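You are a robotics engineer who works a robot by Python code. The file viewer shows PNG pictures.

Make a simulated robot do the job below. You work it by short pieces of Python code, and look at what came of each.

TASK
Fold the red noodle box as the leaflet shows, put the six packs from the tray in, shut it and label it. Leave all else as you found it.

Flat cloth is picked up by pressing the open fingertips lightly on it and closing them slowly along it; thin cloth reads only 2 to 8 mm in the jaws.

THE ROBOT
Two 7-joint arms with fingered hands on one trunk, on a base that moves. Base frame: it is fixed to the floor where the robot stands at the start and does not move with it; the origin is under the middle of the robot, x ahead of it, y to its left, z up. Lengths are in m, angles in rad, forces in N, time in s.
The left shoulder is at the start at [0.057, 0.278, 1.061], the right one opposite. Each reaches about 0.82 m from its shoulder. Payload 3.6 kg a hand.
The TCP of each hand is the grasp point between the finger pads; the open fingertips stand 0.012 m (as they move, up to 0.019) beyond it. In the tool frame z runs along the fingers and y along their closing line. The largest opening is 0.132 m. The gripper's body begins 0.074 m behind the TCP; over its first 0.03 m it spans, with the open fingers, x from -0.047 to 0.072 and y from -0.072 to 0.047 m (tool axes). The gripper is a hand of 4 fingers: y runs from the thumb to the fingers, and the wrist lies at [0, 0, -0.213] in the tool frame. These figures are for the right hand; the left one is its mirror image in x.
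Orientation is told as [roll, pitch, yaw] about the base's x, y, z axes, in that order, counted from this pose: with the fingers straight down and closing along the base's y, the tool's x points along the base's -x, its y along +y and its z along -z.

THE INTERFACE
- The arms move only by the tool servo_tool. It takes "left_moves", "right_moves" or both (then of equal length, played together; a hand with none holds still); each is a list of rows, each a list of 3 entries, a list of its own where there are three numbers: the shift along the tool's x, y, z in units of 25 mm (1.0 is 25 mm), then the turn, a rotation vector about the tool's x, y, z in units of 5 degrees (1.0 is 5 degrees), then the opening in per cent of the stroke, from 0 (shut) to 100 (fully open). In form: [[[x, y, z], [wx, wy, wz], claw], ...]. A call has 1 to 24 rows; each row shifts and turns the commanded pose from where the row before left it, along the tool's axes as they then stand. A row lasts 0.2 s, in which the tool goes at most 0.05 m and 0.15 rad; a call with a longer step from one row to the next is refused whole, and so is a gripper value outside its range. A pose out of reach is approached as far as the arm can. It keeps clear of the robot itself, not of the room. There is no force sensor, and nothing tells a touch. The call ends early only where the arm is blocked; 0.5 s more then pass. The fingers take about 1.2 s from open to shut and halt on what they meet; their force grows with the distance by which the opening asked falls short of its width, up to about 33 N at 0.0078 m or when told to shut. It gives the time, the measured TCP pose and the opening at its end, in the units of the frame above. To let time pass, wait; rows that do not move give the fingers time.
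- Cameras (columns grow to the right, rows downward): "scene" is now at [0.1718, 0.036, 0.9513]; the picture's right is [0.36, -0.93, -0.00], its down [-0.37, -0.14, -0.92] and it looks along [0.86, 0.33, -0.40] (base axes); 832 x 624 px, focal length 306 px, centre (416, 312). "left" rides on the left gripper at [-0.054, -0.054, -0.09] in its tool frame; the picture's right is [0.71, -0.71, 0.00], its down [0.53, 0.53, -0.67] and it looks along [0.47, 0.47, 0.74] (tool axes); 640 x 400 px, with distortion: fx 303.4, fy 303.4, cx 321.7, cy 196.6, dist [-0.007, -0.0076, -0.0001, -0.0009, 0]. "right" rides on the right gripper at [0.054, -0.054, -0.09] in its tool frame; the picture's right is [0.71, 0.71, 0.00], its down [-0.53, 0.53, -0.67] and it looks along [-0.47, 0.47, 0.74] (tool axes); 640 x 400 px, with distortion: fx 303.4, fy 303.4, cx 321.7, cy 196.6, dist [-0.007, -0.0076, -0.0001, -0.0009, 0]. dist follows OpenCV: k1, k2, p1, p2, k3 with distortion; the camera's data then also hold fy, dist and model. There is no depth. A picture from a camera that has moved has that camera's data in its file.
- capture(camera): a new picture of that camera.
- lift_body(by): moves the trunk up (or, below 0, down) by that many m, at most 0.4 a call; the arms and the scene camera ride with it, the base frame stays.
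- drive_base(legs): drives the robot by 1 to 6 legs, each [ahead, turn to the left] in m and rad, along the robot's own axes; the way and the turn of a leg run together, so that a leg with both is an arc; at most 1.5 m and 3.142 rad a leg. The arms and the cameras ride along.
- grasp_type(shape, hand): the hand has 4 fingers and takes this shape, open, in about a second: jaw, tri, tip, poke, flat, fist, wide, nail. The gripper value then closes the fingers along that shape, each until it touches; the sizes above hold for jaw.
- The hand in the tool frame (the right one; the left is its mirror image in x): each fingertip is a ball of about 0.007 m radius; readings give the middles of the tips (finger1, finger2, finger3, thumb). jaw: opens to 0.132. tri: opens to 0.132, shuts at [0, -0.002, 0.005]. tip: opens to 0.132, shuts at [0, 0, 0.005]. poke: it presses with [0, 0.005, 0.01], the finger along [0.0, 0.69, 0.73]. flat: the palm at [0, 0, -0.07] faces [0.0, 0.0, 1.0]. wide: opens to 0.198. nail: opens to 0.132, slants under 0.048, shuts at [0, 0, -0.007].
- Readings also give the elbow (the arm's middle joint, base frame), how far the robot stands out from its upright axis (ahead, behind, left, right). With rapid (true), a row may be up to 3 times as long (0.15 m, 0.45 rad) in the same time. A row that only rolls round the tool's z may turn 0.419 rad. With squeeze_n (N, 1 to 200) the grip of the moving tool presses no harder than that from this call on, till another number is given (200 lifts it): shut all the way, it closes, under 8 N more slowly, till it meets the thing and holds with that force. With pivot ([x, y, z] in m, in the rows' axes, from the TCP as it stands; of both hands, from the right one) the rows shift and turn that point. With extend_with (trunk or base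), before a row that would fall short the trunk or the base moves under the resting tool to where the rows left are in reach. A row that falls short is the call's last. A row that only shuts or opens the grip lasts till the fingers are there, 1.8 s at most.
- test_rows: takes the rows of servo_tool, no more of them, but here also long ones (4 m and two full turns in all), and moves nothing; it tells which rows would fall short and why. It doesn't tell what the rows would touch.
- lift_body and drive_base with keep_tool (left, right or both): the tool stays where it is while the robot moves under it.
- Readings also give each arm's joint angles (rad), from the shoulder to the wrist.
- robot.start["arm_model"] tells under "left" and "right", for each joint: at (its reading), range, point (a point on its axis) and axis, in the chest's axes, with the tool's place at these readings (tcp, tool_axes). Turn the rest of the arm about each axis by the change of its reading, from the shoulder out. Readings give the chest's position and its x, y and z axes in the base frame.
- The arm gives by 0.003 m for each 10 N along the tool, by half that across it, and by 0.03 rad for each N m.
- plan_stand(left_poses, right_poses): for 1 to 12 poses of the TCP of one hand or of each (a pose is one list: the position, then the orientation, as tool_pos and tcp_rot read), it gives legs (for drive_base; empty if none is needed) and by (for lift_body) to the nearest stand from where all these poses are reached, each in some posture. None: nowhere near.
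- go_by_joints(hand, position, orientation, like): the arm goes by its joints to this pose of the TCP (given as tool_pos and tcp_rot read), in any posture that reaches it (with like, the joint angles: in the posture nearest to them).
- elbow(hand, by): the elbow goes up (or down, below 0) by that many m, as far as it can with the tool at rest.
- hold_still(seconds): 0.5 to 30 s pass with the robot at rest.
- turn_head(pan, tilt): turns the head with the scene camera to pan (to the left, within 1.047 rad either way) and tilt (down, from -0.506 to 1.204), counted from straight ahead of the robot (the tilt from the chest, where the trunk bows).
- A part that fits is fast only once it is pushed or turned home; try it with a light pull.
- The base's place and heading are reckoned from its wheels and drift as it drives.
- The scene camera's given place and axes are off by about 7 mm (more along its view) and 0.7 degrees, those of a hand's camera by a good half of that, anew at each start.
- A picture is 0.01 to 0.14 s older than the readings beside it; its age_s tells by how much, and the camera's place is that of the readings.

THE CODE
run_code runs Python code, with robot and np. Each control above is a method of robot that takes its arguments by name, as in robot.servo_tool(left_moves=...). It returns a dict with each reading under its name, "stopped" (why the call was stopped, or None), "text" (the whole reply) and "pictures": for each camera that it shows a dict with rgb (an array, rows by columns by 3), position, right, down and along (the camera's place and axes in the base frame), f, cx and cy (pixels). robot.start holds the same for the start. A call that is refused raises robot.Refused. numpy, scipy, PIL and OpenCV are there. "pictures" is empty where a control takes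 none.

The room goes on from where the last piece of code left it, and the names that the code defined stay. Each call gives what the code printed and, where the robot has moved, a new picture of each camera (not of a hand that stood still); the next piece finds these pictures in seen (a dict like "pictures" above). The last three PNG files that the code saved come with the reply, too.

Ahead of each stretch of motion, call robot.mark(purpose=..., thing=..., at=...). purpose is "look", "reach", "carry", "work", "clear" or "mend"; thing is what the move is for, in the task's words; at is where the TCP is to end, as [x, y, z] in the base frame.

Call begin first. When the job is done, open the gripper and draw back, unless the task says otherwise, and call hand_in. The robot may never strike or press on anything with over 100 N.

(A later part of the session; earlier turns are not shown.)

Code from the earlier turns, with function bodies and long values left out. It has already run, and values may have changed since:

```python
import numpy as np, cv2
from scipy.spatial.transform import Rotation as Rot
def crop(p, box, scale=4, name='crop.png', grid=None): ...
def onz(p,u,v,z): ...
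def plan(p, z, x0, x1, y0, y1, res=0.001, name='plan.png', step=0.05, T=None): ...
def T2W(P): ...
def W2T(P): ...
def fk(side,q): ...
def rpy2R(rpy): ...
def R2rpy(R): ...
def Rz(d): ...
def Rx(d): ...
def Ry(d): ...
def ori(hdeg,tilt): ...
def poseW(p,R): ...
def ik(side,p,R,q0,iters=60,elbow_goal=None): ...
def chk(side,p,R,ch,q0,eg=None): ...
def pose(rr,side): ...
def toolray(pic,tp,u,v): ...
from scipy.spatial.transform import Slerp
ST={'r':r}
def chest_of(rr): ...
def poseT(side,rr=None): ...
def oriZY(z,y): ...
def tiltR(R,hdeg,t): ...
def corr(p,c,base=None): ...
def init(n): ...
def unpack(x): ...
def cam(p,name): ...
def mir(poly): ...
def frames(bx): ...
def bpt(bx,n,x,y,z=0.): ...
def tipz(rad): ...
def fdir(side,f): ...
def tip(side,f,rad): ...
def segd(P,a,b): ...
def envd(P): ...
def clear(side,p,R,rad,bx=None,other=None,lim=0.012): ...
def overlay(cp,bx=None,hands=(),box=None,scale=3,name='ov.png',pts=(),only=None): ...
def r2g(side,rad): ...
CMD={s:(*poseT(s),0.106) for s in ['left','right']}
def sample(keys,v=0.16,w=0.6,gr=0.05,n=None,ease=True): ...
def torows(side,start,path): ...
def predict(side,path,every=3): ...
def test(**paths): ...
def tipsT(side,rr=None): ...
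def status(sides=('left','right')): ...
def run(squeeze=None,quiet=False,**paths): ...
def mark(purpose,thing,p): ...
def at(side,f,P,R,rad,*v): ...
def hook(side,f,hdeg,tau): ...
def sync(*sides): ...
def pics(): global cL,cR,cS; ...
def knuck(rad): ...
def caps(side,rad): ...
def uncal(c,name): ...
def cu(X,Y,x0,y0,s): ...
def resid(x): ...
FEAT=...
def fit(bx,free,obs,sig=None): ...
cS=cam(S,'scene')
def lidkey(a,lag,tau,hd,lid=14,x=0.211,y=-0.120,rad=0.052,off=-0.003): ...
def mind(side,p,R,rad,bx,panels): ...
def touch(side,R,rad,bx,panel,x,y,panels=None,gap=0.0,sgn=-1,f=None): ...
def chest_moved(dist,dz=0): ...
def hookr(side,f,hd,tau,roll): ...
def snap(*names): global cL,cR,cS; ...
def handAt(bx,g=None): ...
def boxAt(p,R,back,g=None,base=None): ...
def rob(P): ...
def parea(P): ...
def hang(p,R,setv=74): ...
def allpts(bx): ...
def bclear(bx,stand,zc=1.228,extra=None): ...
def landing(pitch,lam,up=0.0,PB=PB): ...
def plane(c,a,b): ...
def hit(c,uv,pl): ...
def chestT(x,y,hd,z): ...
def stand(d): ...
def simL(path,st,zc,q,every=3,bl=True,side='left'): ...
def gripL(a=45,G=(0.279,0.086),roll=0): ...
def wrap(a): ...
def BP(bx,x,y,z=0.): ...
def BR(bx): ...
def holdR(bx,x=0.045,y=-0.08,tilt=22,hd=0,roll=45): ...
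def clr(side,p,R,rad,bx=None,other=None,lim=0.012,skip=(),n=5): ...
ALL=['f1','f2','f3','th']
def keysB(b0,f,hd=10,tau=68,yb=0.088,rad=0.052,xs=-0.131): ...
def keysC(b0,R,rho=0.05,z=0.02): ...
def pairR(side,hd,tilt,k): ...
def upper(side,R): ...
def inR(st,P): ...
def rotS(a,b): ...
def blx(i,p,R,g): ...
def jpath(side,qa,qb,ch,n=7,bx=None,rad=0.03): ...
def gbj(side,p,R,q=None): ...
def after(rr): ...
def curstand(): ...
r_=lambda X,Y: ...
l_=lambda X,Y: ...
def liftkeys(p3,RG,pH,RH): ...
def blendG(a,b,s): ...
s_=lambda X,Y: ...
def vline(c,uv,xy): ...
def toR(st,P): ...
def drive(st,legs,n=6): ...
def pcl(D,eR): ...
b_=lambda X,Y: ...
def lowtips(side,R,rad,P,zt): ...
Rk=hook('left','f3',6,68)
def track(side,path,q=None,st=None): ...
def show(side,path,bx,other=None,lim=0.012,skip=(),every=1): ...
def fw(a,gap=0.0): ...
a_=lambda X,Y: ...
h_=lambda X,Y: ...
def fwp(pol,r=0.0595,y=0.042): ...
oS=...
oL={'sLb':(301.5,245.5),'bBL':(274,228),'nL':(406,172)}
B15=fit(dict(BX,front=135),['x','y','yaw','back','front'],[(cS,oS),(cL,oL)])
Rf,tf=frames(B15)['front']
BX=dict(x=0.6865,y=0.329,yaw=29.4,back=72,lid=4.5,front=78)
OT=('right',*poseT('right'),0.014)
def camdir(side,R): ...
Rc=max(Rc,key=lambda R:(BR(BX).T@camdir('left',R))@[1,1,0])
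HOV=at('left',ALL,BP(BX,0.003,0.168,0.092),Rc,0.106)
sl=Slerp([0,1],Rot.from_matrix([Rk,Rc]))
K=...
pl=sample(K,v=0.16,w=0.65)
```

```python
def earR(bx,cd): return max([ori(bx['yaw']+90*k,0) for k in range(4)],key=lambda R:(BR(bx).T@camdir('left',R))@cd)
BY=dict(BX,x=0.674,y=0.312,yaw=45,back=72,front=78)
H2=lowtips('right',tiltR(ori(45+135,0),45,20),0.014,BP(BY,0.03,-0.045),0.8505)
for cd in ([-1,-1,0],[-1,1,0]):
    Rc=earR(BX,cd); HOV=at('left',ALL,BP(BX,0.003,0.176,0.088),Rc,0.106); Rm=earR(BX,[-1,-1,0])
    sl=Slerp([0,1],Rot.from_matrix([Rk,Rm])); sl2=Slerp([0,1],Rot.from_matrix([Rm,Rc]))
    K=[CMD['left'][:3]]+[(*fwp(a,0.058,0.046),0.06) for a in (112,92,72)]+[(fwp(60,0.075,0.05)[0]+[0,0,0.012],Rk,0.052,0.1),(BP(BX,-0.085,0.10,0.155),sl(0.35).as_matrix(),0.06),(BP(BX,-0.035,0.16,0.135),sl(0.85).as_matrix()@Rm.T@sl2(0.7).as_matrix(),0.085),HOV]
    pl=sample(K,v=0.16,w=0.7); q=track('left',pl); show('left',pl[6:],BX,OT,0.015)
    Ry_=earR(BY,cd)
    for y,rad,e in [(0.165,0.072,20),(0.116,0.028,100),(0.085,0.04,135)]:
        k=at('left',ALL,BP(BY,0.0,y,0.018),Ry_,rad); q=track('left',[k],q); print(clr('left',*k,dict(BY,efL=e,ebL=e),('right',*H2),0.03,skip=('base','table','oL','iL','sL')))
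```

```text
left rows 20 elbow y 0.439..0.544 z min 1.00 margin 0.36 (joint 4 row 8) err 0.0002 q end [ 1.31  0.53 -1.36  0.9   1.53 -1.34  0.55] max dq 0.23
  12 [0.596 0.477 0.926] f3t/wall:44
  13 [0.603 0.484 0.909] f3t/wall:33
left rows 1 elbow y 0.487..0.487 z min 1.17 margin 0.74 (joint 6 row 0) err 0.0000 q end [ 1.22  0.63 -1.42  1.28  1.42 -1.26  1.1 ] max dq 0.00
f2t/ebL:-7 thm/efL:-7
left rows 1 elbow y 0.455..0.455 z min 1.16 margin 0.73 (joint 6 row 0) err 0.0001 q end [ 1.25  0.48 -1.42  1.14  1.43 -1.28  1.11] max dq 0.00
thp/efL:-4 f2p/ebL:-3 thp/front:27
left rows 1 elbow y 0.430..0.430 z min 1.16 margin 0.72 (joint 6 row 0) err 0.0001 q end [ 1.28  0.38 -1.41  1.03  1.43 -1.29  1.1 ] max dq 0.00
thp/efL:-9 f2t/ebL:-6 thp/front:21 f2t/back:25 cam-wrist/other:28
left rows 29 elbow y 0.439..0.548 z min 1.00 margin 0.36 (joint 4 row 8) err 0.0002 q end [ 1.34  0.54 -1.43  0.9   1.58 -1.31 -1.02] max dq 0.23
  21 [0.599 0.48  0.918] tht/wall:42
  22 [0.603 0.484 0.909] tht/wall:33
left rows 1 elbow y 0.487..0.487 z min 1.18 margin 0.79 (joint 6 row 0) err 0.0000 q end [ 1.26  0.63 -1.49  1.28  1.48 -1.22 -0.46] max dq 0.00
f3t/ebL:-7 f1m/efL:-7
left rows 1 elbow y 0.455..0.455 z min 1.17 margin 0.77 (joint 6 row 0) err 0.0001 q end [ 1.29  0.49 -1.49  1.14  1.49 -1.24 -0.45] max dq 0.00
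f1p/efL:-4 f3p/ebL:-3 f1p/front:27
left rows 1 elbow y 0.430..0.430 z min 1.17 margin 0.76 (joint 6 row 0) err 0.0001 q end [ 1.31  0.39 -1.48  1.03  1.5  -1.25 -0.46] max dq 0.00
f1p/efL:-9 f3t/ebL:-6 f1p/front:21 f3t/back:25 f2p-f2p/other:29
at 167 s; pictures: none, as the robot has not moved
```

```python
Rc=earR(BX,[-1,-1,0]); HOV=at('left',ALL,BP(BX,0.003,0.176,0.088),Rc,0.106); sl=Slerp([0,1],Rot.from_matrix([Rk,Rc]))
def elbows(side,path,q=None):
    ch=chest_of(ST['r']); q=np.array(ST['r'][side+'_joint angles']) if q is None else q; o=[]
    for p,R,g in path: q,e,el,d=chk(side,p,R,ch,q); o.append(el[1])
    return np.round(o,3)
for k5,s5,k6,s6 in [((-0.06,0.07,0.15),0.4,(-0.015,0.12,0.12),0.9),((-0.055,0.06,0.14),0.45,(-0.005,0.105,0.11),0.97)]:
    K=[CMD['left'][:3]]+[(*fwp(a,0.058,0.046),0.06) for a in (112,92,72)]+[(fwp(62,0.075,0.046)[0]+[0,0,0.012],Rk,0.052,0.1),(BP(BX,*k5),sl(s5).as_matrix(),0.05),(BP(BX,*k6),sl(s6).as_matrix(),0.06),(BP(BX,-0.003,0.172,0.095),Rc,0.085),HOV]
    pl=sample(K,v=0.16,w=0.7); q=track('left',pl); print(elbows('left',pl)); show('left',pl[6:],BX,OT,0.015)
```

```text
left rows 23 elbow y 0.440..0.528 z min 0.99 margin 0.40 (joint 4 row 7) err 0.0002 q end [ 1.31  0.53 -1.35  0.9   1.51 -1.35  0.55] max dq 0.22
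[0.441 0.443 0.443 0.442 0.44  0.44  0.445 0.473 0.496 0.513 0.524 0.528 0.527 0.522 0.514 0.504 0.492 0.481 0.479 0.476 0.472 0.468 0.464]
  0 [0.581 0.316 0.97 ] f3t/front:14
  15 [0.601 0.483 0.916] f3t/wall:37
  16 [0.603 0.484 0.909] f3t/wall:33
left rows 24 elbow y 0.439..0.521 z min 0.99 margin 0.40 (joint 4 row 7) err 0.0002 q end [ 1.31  0.53 -1.35  0.9   1.51 -1.35  0.55] max dq 0.21
[0.44  0.443 0.443 0.442 0.44  0.439 0.444 0.47  0.491 0.507 0.517 0.521 0.52  0.515 0.506 0.494 0.48  0.463 0.452 0.465 0.474 0.472 0.468 0.464]
  0 [0.581 0.316 0.969] f3t/front:14
  16 [0.601 0.483 0.917] f3t/wall:37
  17 [0.603 0.484 0.909] f3t/wall:33
at 167 s; pictures: none, as the robot has not moved
```

```python
mark('reach','red noodle box: left ears',HOV[0])
run(left=pl); status(['right']); print(tipsT('left'))
```

```text
left p [0.601 0.484 0.909] dev mm [-2.   0.3  0.2] rot dev deg [ 0.19 -0.22  0.18] open 0.1941 elbow [0.316 0.466 1.186] q [ 1.29  0.54 -1.31  0.92  1.48 -1.37  0.56]
right p [0.75  0.281 0.859] dev mm [ 2.7  1.  12.5] rot dev deg [ 0.43 -0.3  -0.05] open 0.0134 elbow [ 0.647 -0.016  1.198] q [ 1.49  0.22 -1.9   0.91 -1.59  0.79  1.77]
[[0.652 0.393 0.927]
 [0.691 0.536 0.928]
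 [0.55  0.575 0.928]
 [0.509 0.433 0.927]]
at 173 s; pictures: scene, left
```

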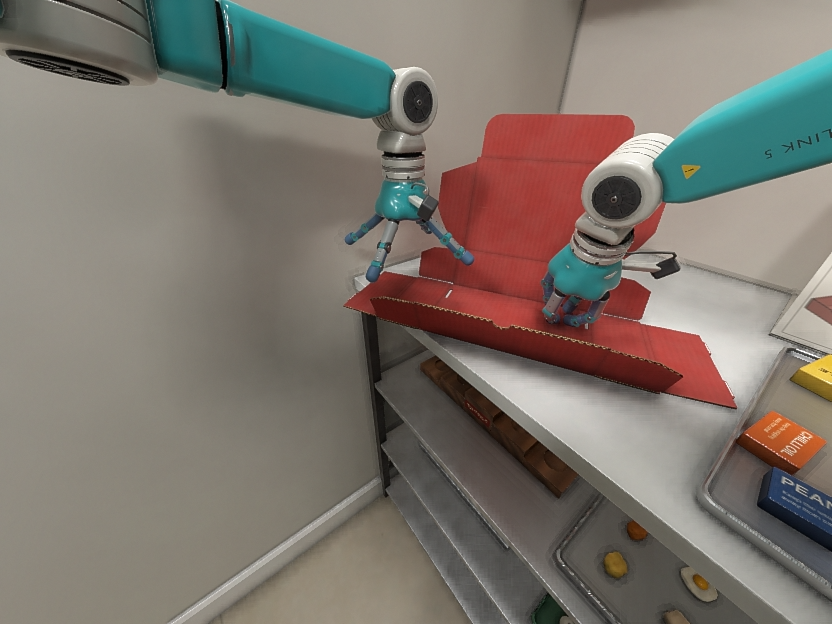

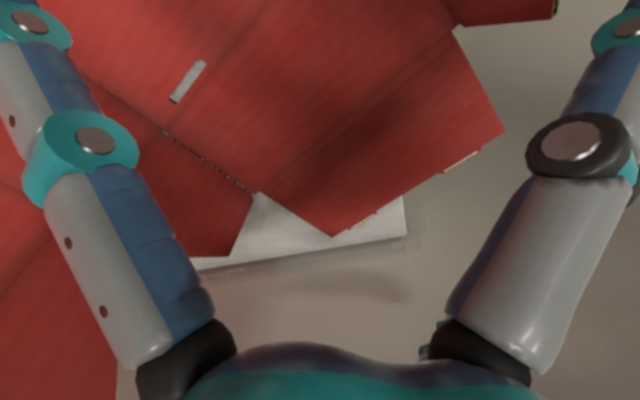

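```python
pics(); crop(cS,(330,200,760,420),3.3,'b.png',20)
oS={'RWf':(737,407.5),'RWb':(698,334),'RFe':(683,376),'RBe':(650,291.5),'DLf':(441,173),'lTL':(477.5,157),'LWf':(343.5,306),'LFe':(371,299),'nL':(490,321),'nR':(510,326),'sLb':(448.5,294),'LBe':(421.5,251.5)}
oL={'sLb':(188,81),'bBL':(163,130),'LWf':(505,131),'LWb':(331,236.5),'LBe':(229,256),'LFe':(553,17),('efL',-0.08,0.187):(459,26)}
B16=fit(dict(BX,front=70),['x','y','yaw','back','front'],[(cS,oS),(cL,oL)])
overlay(cS,B16,box=(330,100,760,420),scale=3,name='a.png'); overlay(cL,B16,scale=2,name='c.png',only=['base','front','efL','oL','iL','ebL','back'])
R0,t0=frames(B16)['base']; print((tipsT('left')-t0)@R0, [(bpt(B16,n,x,0.176)-t0)@R0 for n,x in (('efL',-0.1326),('ebL',0.1326))])
print('table corner',onz(cL,406,235.5,0.84))
```

```text
{'x': 0.6884, 'y': 0.3293, 'yaw': 28.6132, 'back': 72.5849, 'lid': 4.5, 'front': 66.5181} res [-1.1  2.9  0.6  2.7  0.1  0.   2.3 -0.   1.6 -1.2  0.4 -1.5  0.5 -0.7 -0.3 -0.9  2.4 -0.2  1.  -0.7  0.6 -1.   0.5 -0.7 -0.7  1.5 -0.   0.5  0.5 -0.6  0.5  1.2  0.6  0.9  0.2 -0.5  0.7  0.7]
[[-0.001  0.074  0.086]
 [ 0.101  0.18   0.087]
 [-0.004  0.282  0.087]
 [-0.108  0.176  0.086]] [array([-0.099,  0.176,  0.051]), array([0.093, 0.176, 0.054])]
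table corner [0.568 0.605 0.84 ]
at 173 s; pictures: b.png, a.png, c.png
```

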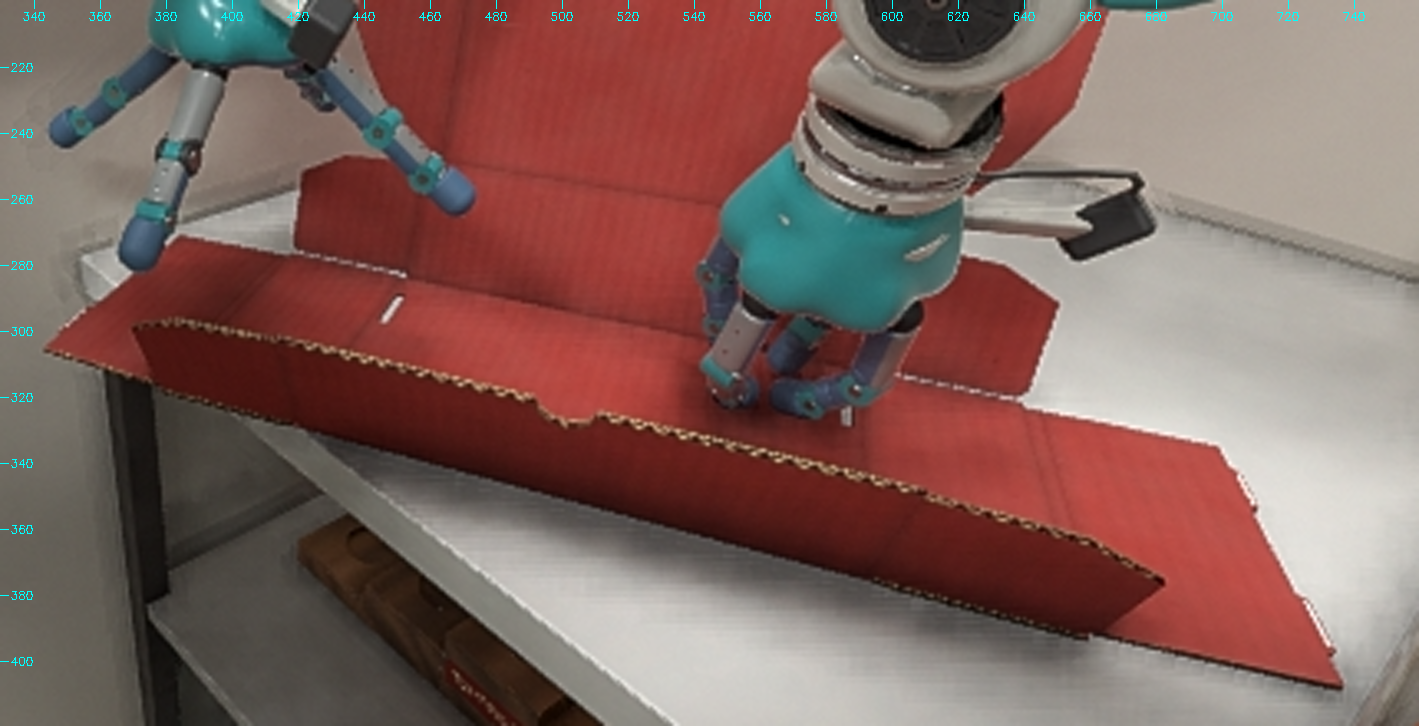

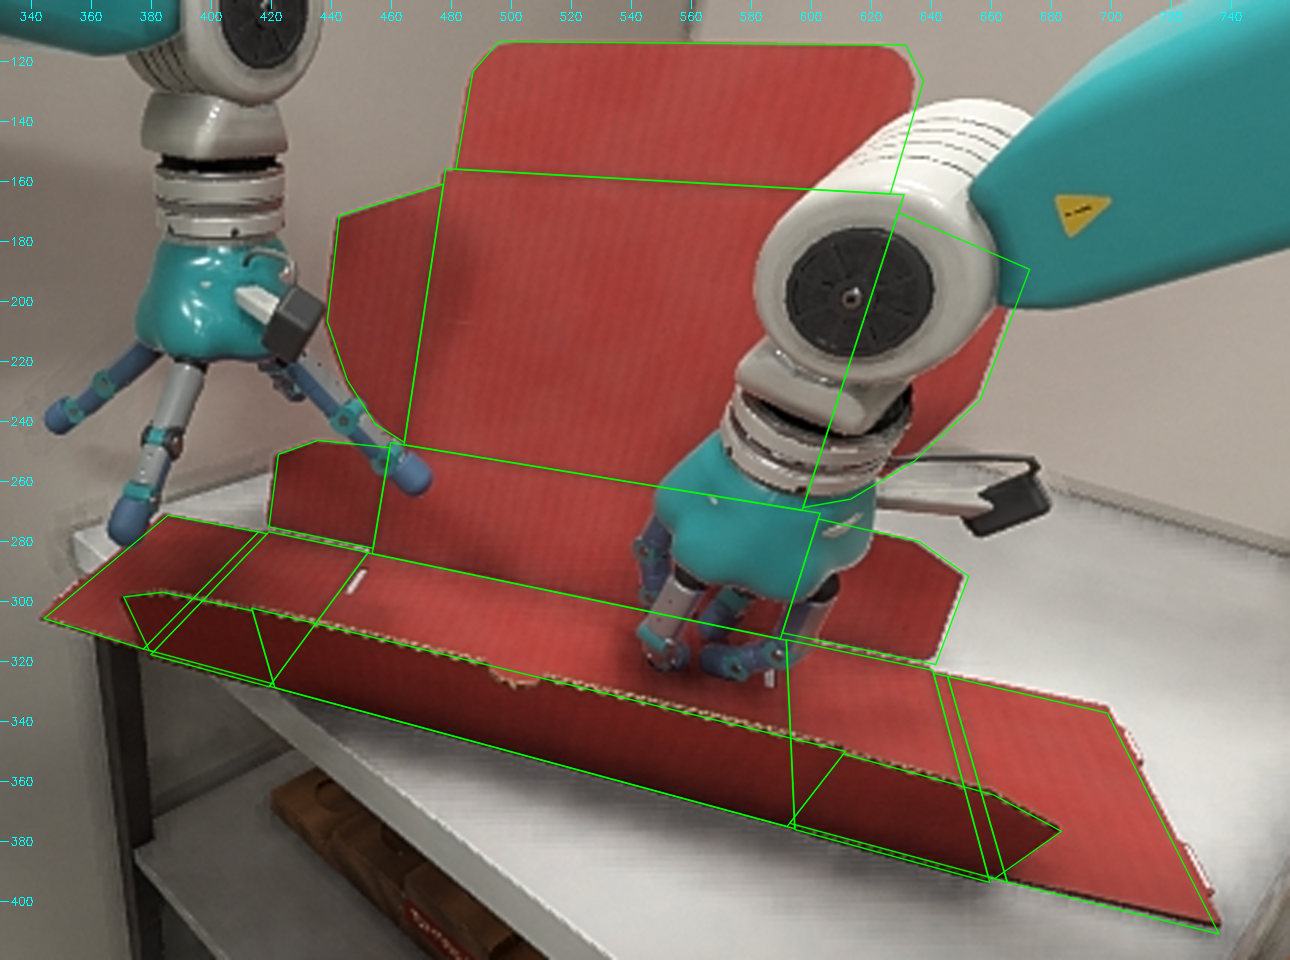

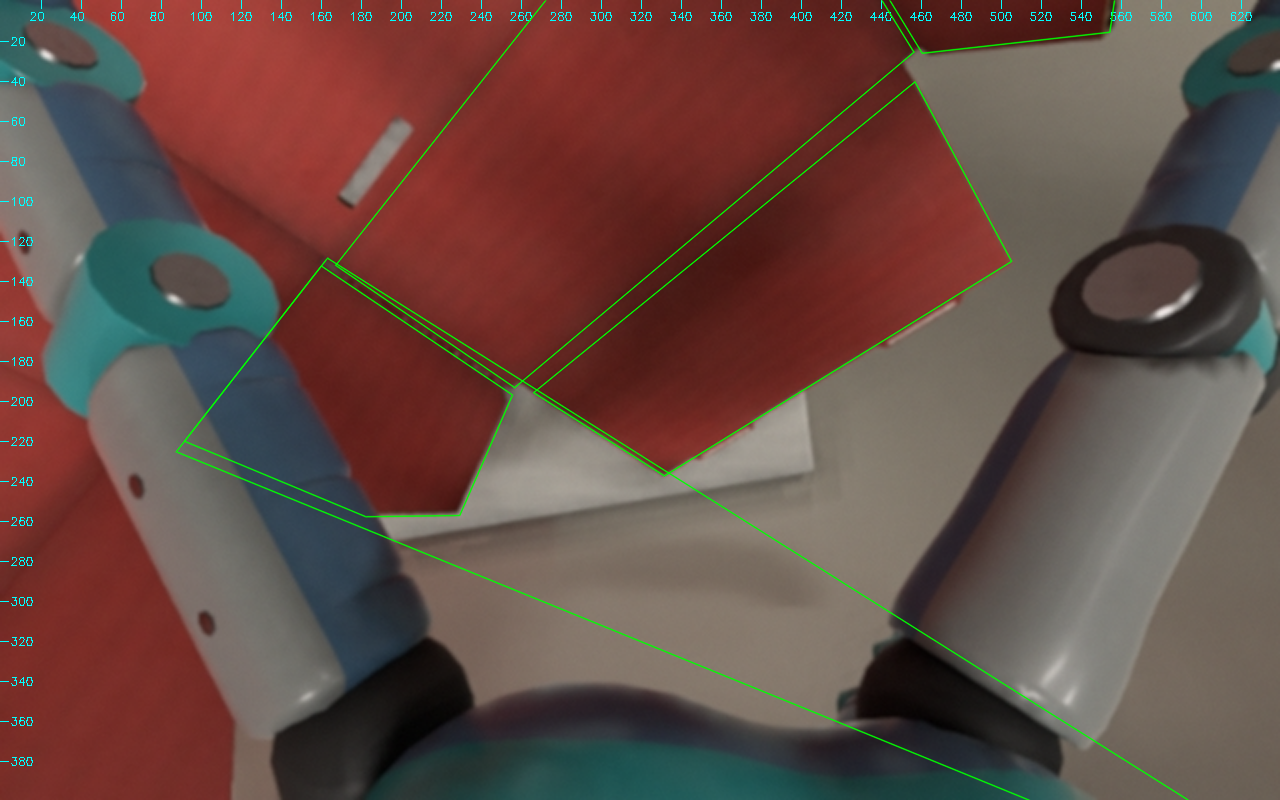

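```python
BX=dict(x=0.6884,y=0.3293,yaw=28.8,back=72.5,lid=4.5,front=66.5); Rc=CMD['left'][1]
def ek(bx,rad,y,z,x=0.0,R=None): return at('left',ALL,BP(bx,x,y,z),Rc if R is None else R,rad)
K=[CMD['left'][:3],ek(BX,0.106,0.177,0.05,-0.001),ek(BX,0.094,0.175,0.037,0),ek(BX,0.08,0.172,0.023,0.001),ek(BX,0.069,0.170,0.016,0.001)]
pl=sample(K,v=0.07,gr=0.035); track('left',pl)
mark('work','red noodle box: left ears in',K[-1][0])
run(left=pl); status(['right']); R0,t0=frames(BX)['base']; print((tipsT('left')-t0)@R0)
```

```text
left rows 10 elbow y 0.439..0.459 z min 1.16 margin 0.66 (joint 6 row 0) err 0.0001 q end [ 1.24  0.42 -1.33  0.73  1.46 -1.29  0.48] max dq 0.04
left p [0.604 0.487 0.873] dev mm [-3.1  8.2 10.7] rot dev deg [-0.3   0.29 -0.11] open 0.1923 elbow [0.332 0.446 1.161] q [ 1.25  0.44 -1.3   0.74  1.46 -1.32  0.46]
right p [0.75  0.281 0.859] dev mm [ 3.   0.7 12.8] rot dev deg [ 0.48 -0.47 -0.04] open 0.0137 elbow [ 0.645 -0.014  1.2  ] q [ 1.49  0.22 -1.9   0.9  -1.59  0.79  1.77]
[[ 0.003  0.082  0.041]
 [ 0.107  0.179  0.049]
 [ 0.002  0.275  0.042]
 [-0.101  0.177  0.048]]
at 175 s; pictures: scene, left
```

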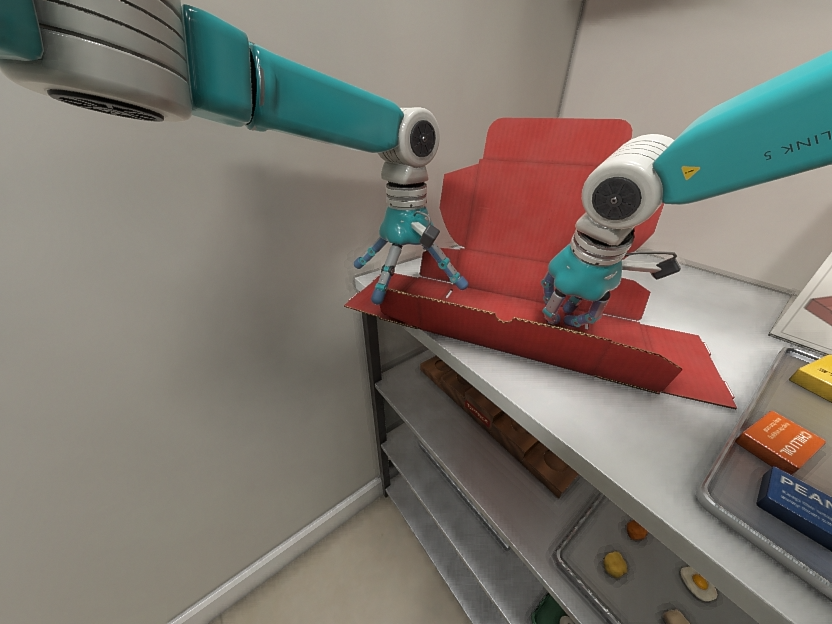

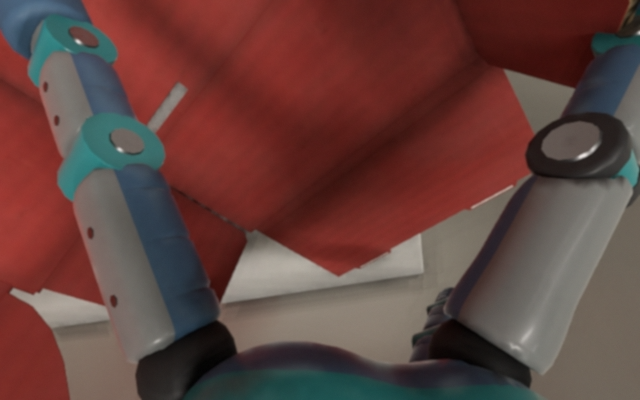

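```python
pics(); crop(cS,(330,190,520,340),6,'b.png',10)
oS={'RWf':(737,407.5),'RFe':(682.5,370),'RBe':(649.5,292),'DLf':(443.5,173),'lTL':(480,158.5),'LWf':(344,306),'nL':(492,314),'nR':(512.5,319.5),'sLb':(448.5,294)}
oL={'sLb':(167,108),'LWb':(339,276),('efL',-0.08,0.187):(503,69),('ebL',0.08,0.187):(246,232)}
B17=fit(BX,['x','y','yaw','back','front','efL','ebL'],[(cS,oS),(cL,oL)])
overlay(cS,B17,box=(330,190,520,340),scale=6,name='a.png')
print(np.array(ST['r']['left_fingertips']))
```

```text
{'x': 0.686, 'y': 0.3283, 'yaw': 28.3641, 'back': 68.8561, 'lid': 4.5, 'front': 76.4968, 'efL': 1.798, 'ebL': -6.4727} res [ -0.9   5.2  -0.3   0.8   2.5   0.5   1.5   0.5  -0.   -0.6  -0.3  -0.3   2.2   0.5   0.   -0.7   0.5  -0.3   2.9   1.1   0.3  -0.1  -1.7 -18.4   0.2   4.5]
[[-0.097  0.    -0.009]
 [-0.001  0.105 -0.018]
 [ 0.097  0.001 -0.01 ]
 [-0.    -0.103 -0.016]]
at 175 s; pictures: b.png, a.png
```

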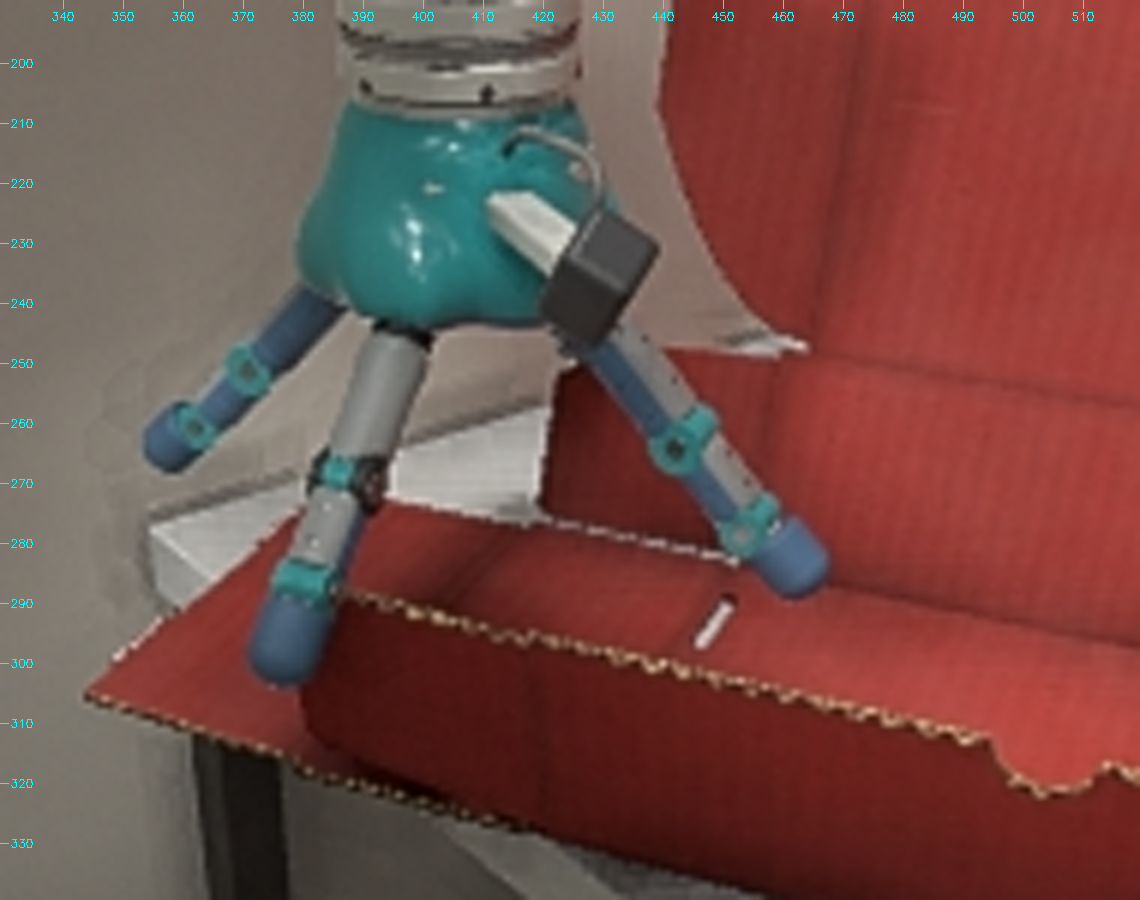

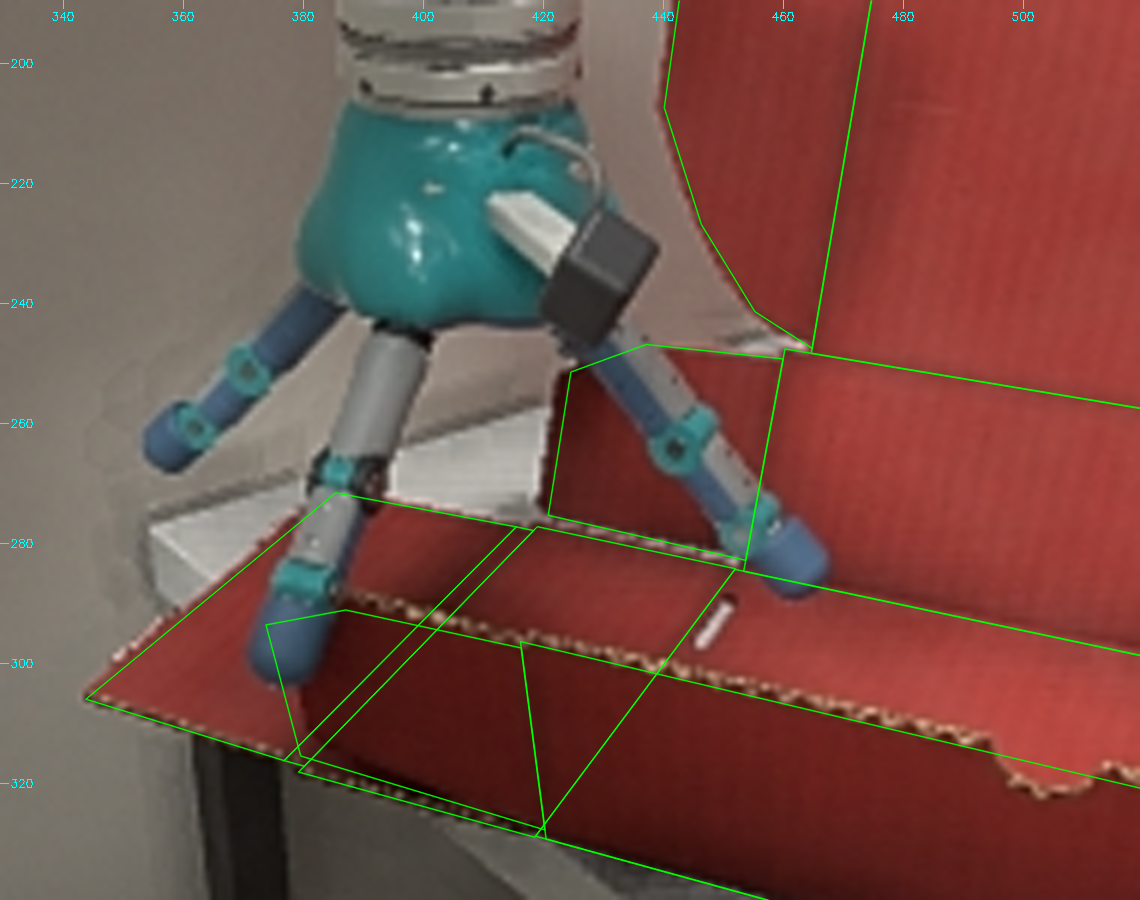

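```python
BX=dict(BX,x=0.687,y=0.3288,yaw=28.6)
seq=[(0.103,0.176,0.050),(0.103,0.175,0.0505),(0.1,0.174,0.0512),(0.0965,0.173,0.0518),(0.093,0.172,0.052),(0.0895,0.171,0.052),(0.086,0.170,0.0515),(0.0825,0.169,0.050),(0.079,0.169,0.0475),(0.0755,0.169,0.044)]
pl=[ek(BX,*s,0.002) for s in seq]; print(np.array([p[0] for p in pl])[:,2]-CMD['left'][0][2])
mark('mend','red noodle box: left ears, closing level',pl[-1][0])
run(left=pl); R0,t0=frames(BX)['base']; print((tipsT('left')-t0)@R0)
```

```text
[0.013 0.013 0.017 0.021 0.024 0.027 0.029 0.029 0.029 0.027]
left p [0.609 0.481 0.893] dev mm [0.8 2.4 3.5] rot dev deg [ 0.28 -0.37  0.18] open 0.1827 elbow [0.329 0.454 1.172] q [ 1.27  0.48 -1.3   0.83  1.44 -1.35  0.53]
[[ 0.005  0.079  0.058]
 [ 0.099  0.172  0.06 ]
 [ 0.002  0.262  0.059]
 [-0.091  0.169  0.061]]
at 178 s; pictures: scene, left
```

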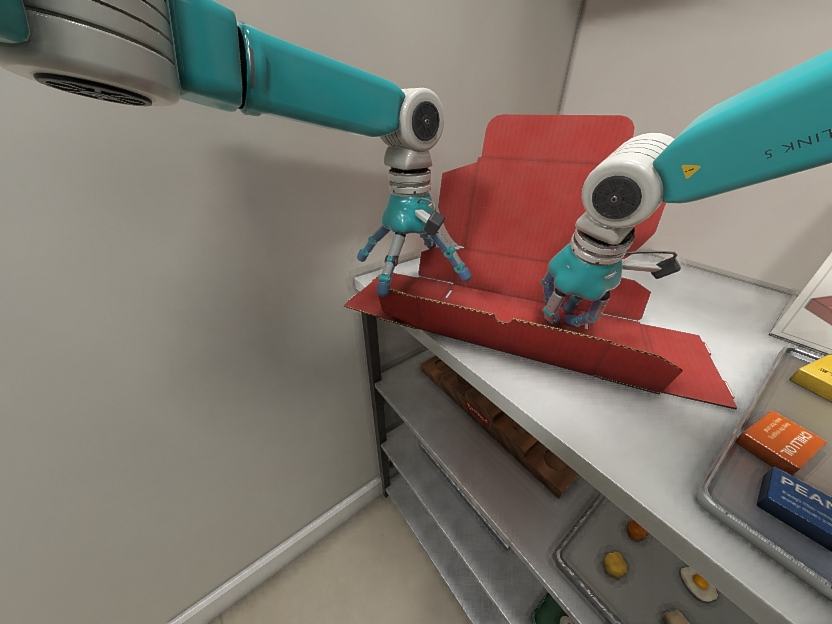

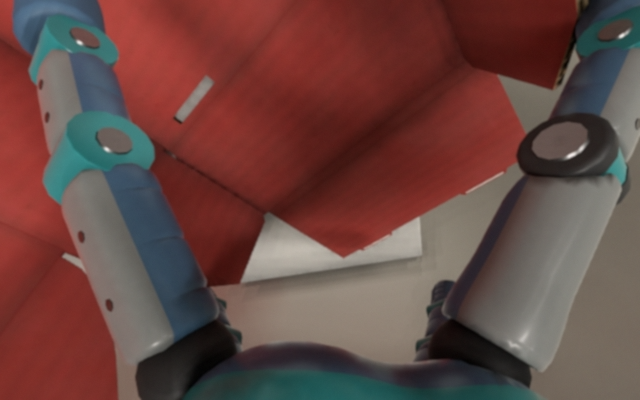

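```python
R0,t0=frames(BX)['base']; print({f:(R0.T@Rc@fdir('left',f)).round(1).tolist() for f in ALL})
def fk_(bx,f,x,y,z,rad,R=None): return at('left',f,BP(bx,x,y,z),Rc if R is None else R,rad)
p,R,g=CMD['left']
K=[(p,R,0.092),(p+[0,0,0.017],R,0.088),ek(BX,0.07,0.175,0.078,0.025),fk_(BX,'f2',0.113,0.180,0.072,0.06),fk_(BX,'f2',0.113,0.176,0.04,0.06),fk_(BX,'f2',0.108,0.172,0.018,0.06)]
pl=sample(K,v=0.08,gr=0.04); track('left',pl); show('left',pl,dict(BX,front=68),('right',*poseT('right'),0.014),0.012); print(test(left=pl))
```

```text
{'f1': [0.0, -1.0, 0.0], 'f2': [1.0, 0.0, 0.0], 'f3': [-0.0, 1.0, 0.0], 'th': [-1.0, -0.0, 0.0]}
left rows 10 elbow y 0.379..0.455 z min 1.16 margin 0.03 (joint 4 row 5) err 0.0236 q end [ 1.34  0.12 -1.46  0.06  1.71 -1.27  0.11] max dq 0.43
  0 [0.608 0.478 0.898] f2t/ebL:-4 tht/efL:2
  1 [0.608 0.479 0.91 ] f2t/ebL:4 tht/efL:11
  2 [0.615 0.485 0.92 ] f2t/ebL:9
  4 [0.639 0.506 0.922] f2p/dL:7
  5 [0.648 0.511 0.917] f2p/dL:5 f3t/wall:42
  6 [0.649 0.51  0.903] f2p/dL:8 f2t/ebL:11
  7 [0.65  0.508 0.885] palm/dL:12
  8 [0.648 0.504 0.871] f2m/ebL:9
  9 [0.647 0.502 0.864] f2p/ebL:5 f1t/base:8 tht/oL:8 f3t/iL:8 f1t/table:10
left hand would fall short: row 6, 7, 8 (row 6: the arm is stretched; short by 0.013 m and 0.0 rad; the last pose is in reach with the trunk moved by -0.1 m; with extend_with the robot looks for a place from which the rows are in reach)
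left fingertips at the last pose, as now bent (base frame): [[0.769, 0.258, 0.87], [0.834, 0.373, 0.872], [0.716, 0.434, 0.871], [0.652, 0.319, 0.874]]
at 178 s; pictures: scene
```

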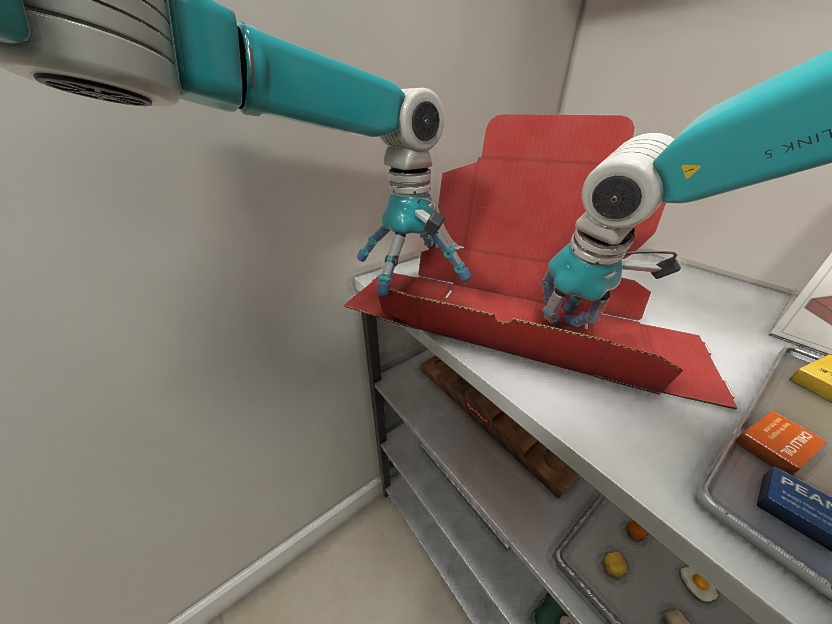

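```python
Rt=tiltR(Rc,BX['yaw'],13); slt=Slerp([0,1],Rot.from_matrix([Rc,Rt]))
K=[(p,R,0.092),(p+[0,0,0.017],R,0.088),ek(BX,0.066,0.175,0.08,0.025,slt(0.5).as_matrix()),fk_(BX,'f2',0.112,0.180,0.076,0.046,Rt),fk_(BX,'f2',0.113,0.176,0.052,0.046,Rt),fk_(BX,'f2',0.107,0.170,0.034,0.046,Rt)]
pl=sample(K,v=0.08,gr=0.04); q=track('left',pl); show('left',pl,dict(BX,front=68),('right',*poseT('right'),0.014),0.012); print(test(left=pl))
piv=tipsT('right')[:2].mean(0); piv[2]=0
def turned(bx,a,piv): c=piv+Rz(a)@(np.array([bx['x'],bx['y'],0])-piv); return dict(bx,x=c[0],y=c[1],yaw=bx['yaw']+a)
print(piv,turned(BX,16,piv))
K2=[K[-1]]+[fk_(turned(BX,a,piv),'f2',x,0.170,0.033,0.046,Rz(a)@Rt) for a,x in ((0,0.09),(5,0.082),(10.5,0.08),(16,0.08))]
pl2=sample(K2,v=0.07); track('left',pl2,q)
```

```text
left rows 11 elbow y 0.419..0.464 z min 1.16 margin 0.51 (joint 4 row 9) err 0.0001 q end [ 1.26  0.34 -1.29  0.56  1.36 -1.09  0.42] max dq 0.11
  0 [0.608 0.478 0.898] f2t/ebL:-5 tht/efL:2
  1 [0.608 0.478 0.909] f2t/ebL:5 tht/efL:10
  5 [0.643 0.508 0.922] f2p/dL:8
  6 [0.656 0.516 0.915] f2p/dL:5
  7 [0.66  0.518 0.906] f2p/dL:5
  8 [0.662 0.515 0.889] f2p/dL:9 f2t/ebL:10
  9 [0.661 0.511 0.876] f1t/ebL:9 tht/oL:10 f1t/back:12 f2p/dL:12
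  10 [0.66  0.507 0.87 ] tht/oL:3 tht/table:5 f2m/ebL:7 f1t/back:12
every row is in reach
left fingertips at the last pose, as now bent (base frame): [[0.781, 0.26, 0.875], [0.843, 0.374, 0.899], [0.728, 0.436, 0.876], [0.665, 0.321, 0.858]]
[0.745 0.276 0.   ] {'x': np.float64(0.6746247988937257), 'y': np.float64(0.3107545312822157), 'yaw': 44.6, 'back': 72.5, 'lid': 4.5, 'front': 66.5}
left rows 8 elbow y 0.431..0.490 z min 1.16 margin 0.63 (joint 4 row 0) err 0.0001 q end [ 1.18  0.65 -1.37  1.34  1.15 -1.2   1.22] max dq 0.15
at 178 s; pictures: scene
```

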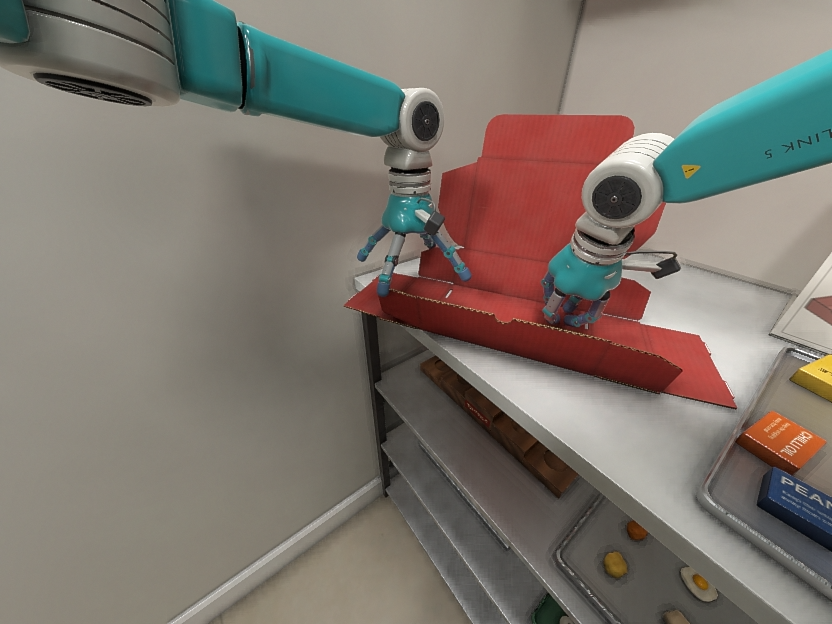

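```python
K[-1]=fk_(BX,'f2',0.107,0.170,0.037,0.046,Rt); pl=sample(K,v=0.08,gr=0.04); n=len(pl)
pr,Rr,gr=CMD['right']; prr=[(pr+np.array([0.002,0.0005,0.0113])*min(1,max(0,i-3)/5),Rr,gr) for i in range(n)]
mark('mend','red noodle box: finger behind the left back ear',pl[-1][0])
run(left=pl,right=prr); print((tipsT('left')-t0)@R0,tipsT('right'))
```

```text
left p [0.659 0.508 0.872] dev mm [-0.9  1.8 -0.3] rot dev deg [ 0.01 -0.    0.26] open 0.109 elbow [0.342 0.433 1.161] q [ 1.26  0.38 -1.3   0.64  1.35 -1.1   0.46]
right p [0.748 0.283 0.861] dev mm [-1.3  3.   3.1] rot dev deg [ 0.28  0.21 -0.04] open 0.0134 elbow [ 0.647 -0.016  1.203] q [ 1.5   0.23 -1.89  0.92 -1.59  0.8   1.77]
[[0.063 0.129 0.027]
 [0.156 0.173 0.065]
 [0.061 0.214 0.027]
 [0.014 0.17  0.015]] [[0.749 0.271 0.852]
 [0.733 0.287 0.85 ]
 [0.75  0.297 0.859]
 [0.763 0.283 0.859]]
at 181 s; pictures: scene, left
```

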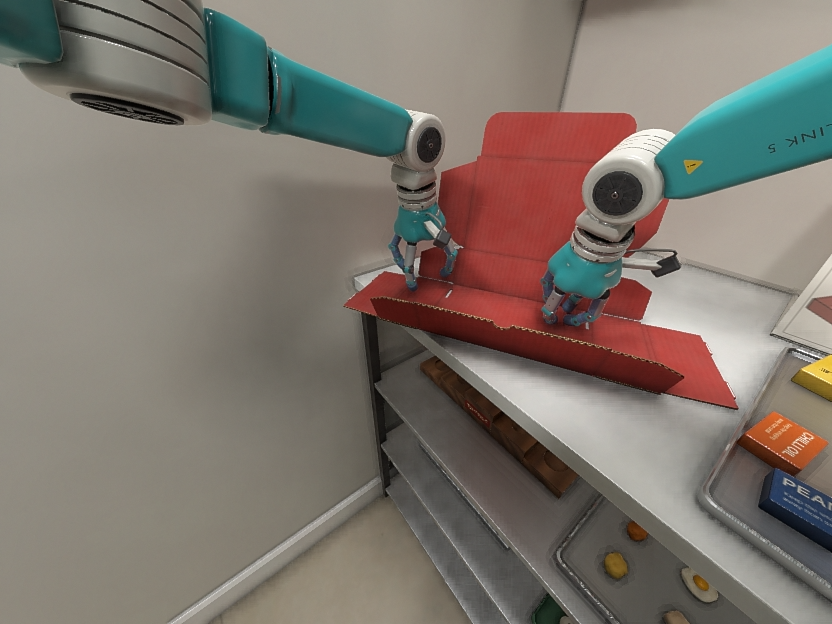

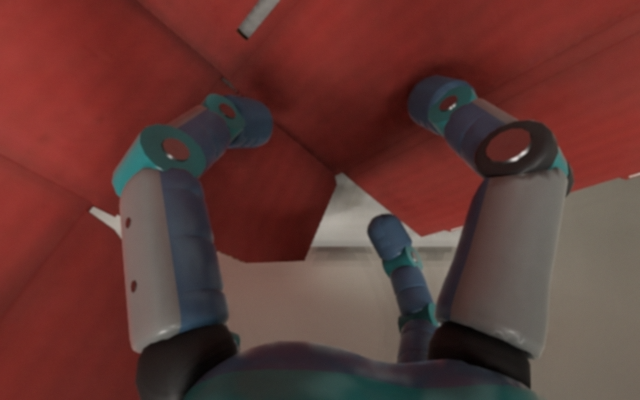

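```python
p,R,g=CMD['left']
run(left=[(p,R,0.05)]); print(np.array(ST['r']['left_fingertips']),ST['r']['clock'])
```

```text
left p [0.66  0.509 0.872] dev mm [ 0.9  2.  -0.2] rot dev deg [-0.09 -0.06  0.26] open 0.0847 elbow [0.346 0.429 1.155] q [ 1.26  0.37 -1.3   0.62  1.36 -1.1   0.45]
[[-0.048  0.     0.004]
 [-0.     0.049  0.005]
 [ 0.049 -0.     0.005]
 [ 0.001 -0.049  0.005]] 184.7
at 185 s; pictures: scene, left
```

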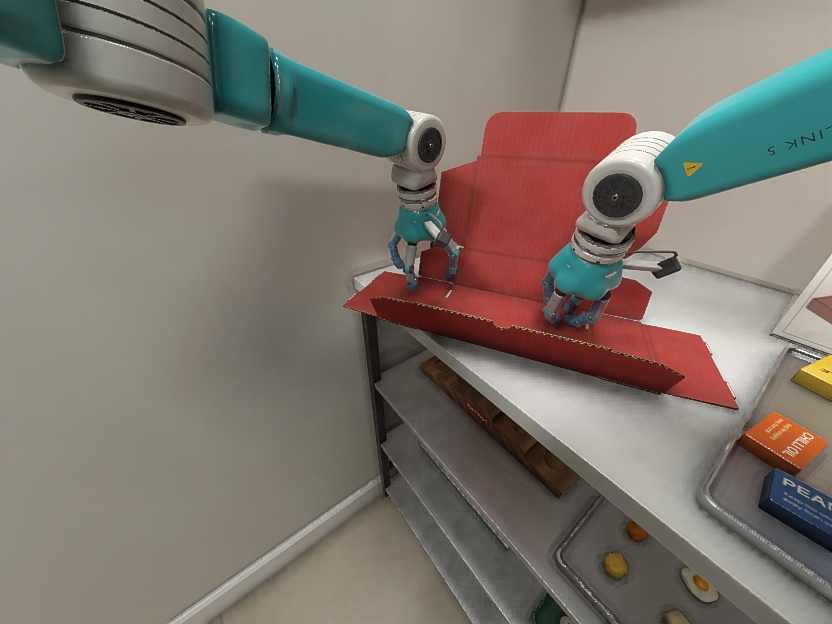

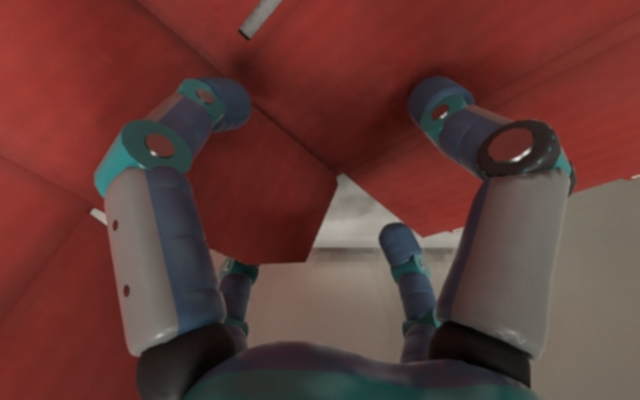

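```python
piv=tipsT('right')[:2].mean(0); piv[2]=0
K2=[CMD['left'][:3]]+[fk_(turned(BX,a,piv),'f2',x,0.168,0.037,0.05,Rz(a)@Rt) for a,x in ((0,0.095),(5,0.088),(10.5,0.087),(16,0.087))]
pl=sample(K2,v=0.07); n=len(pl); pr,Rr,gr=CMD['right']; prr=[(pr+np.array([-0.001,0.001,0.0013]),Rr,gr)]*n
mark('mend','red noodle box: turn it back by its left back ear',pl[-1][0])
run(left=pl,right=prr); print(tipsT('right'))
```

```text
left p [0.584 0.457 0.872] dev mm [ 0.3  0.9 -0.1] rot dev deg [ 0.05 -0.12  0.42] open 0.0856 elbow [0.282 0.495 1.166] q [ 1.2   0.65 -1.4   1.35  1.17 -1.2   1.24]
right p [0.748 0.281 0.86 ] dev mm [-0.3  0.1  0.9] rot dev deg [-0.01  0.16  0.12] open 0.0141 elbow [ 0.646 -0.016  1.205] q [ 1.5   0.23 -1.9   0.92 -1.59  0.8   1.78]
[[0.749 0.268 0.85 ]
 [0.736 0.283 0.851]
 [0.75  0.295 0.858]
 [0.763 0.281 0.858]]
at 187 s; pictures: scene, left
```

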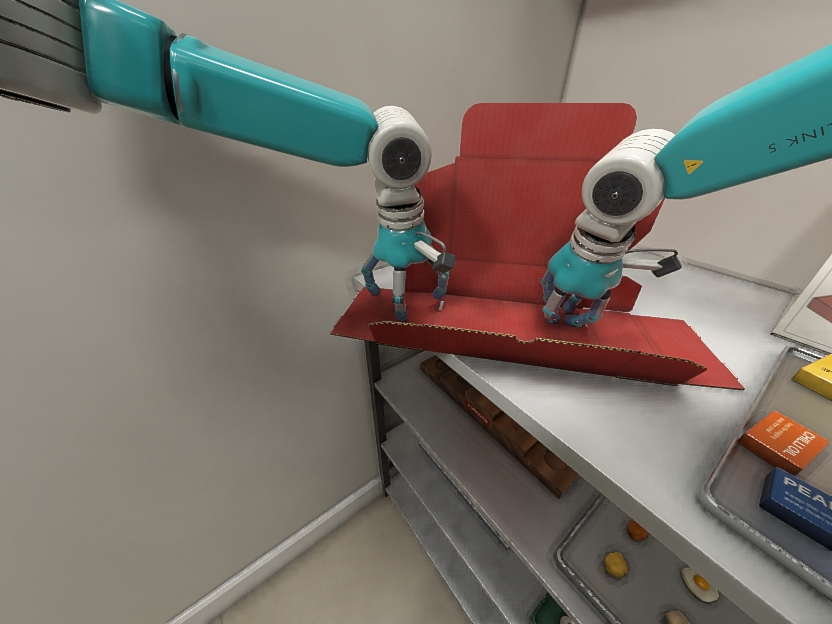

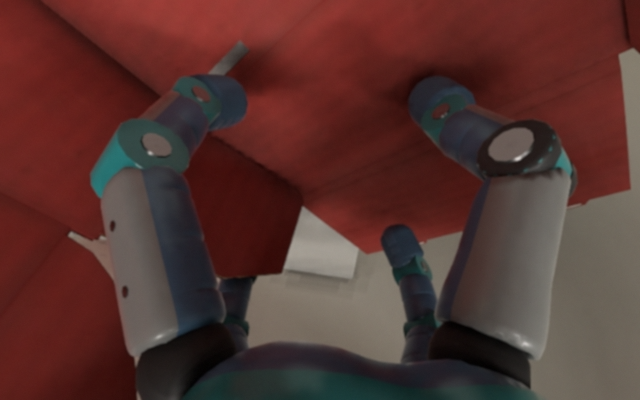

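```python
pics(); crop(cS,(320,200,760,420),3.2,'b.png',20)
oS={'RWf':(743.5,388.5),'RWb':(683.5,320.5),'RFe':(706.5,368),'RBe':(641.5,284.5),'lTL':(456,157),'LWf':(331.5,333.5),'LWb':(361.5,288.5),'LFe':(369.5,325),'nL':(516,337.5),'nR':(537.5,340)}
oL={'LWf':(630,189),'LWb':(362,253),'LBe':(283,273),('ebL',0.08,0.187):(301,205),'VL':(69,235)}
B18=fit(dict(turned(BX,13,piv),back=82,ebL=8),['x','y','yaw','back','front','ebL'],[(cS,oS),(cL,oL)])
overlay(cS,B18,box=(320,90,760,420),scale=3,name='a.png'); overlay(cL,B18,scale=2,name='c.png',only=['base','oL','iL','ebL','back'])
R0,t0=frames(B18)['base']; print((tipsT('left')-t0)@R0,(tipsT('right')-t0)@R0,[bpt(B18,*FEAT[n]) for n in ('LWf','LWb','RWf')])
```

```text
{'x': 0.6774, 'y': 0.314, 'yaw': 41.1661, 'back': 86.3317, 'lid': 4.5, 'front': 63.9186, 'ebL': 10.1996} res [-0.5  0.5 -1.5 -0.4  0.5  0.4  0.7  0.1  0.2 -0.6 -0.2 -0.2  3.  -1.9 -0.   0.3  0.4 -0.3 -0.5 -0.3 -1.9 -2.3  3.5  0.2 -5.8  1.4  1.  -7.8  3.9 -3.5]
[[ 0.029  0.121  0.026]
 [ 0.073  0.173  0.036]
 [ 0.021  0.218  0.025]
 [-0.022  0.166  0.015]] [[ 0.024 -0.081  0.009]
 [ 0.024 -0.062  0.01 ]
 [ 0.042 -0.062  0.017]
 [ 0.043 -0.081  0.017]] [array([0.454, 0.462, 0.841]), array([0.561, 0.555, 0.841]), array([0.794, 0.073, 0.841])]
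at 187 s; pictures: b.png, a.png, c.png
```

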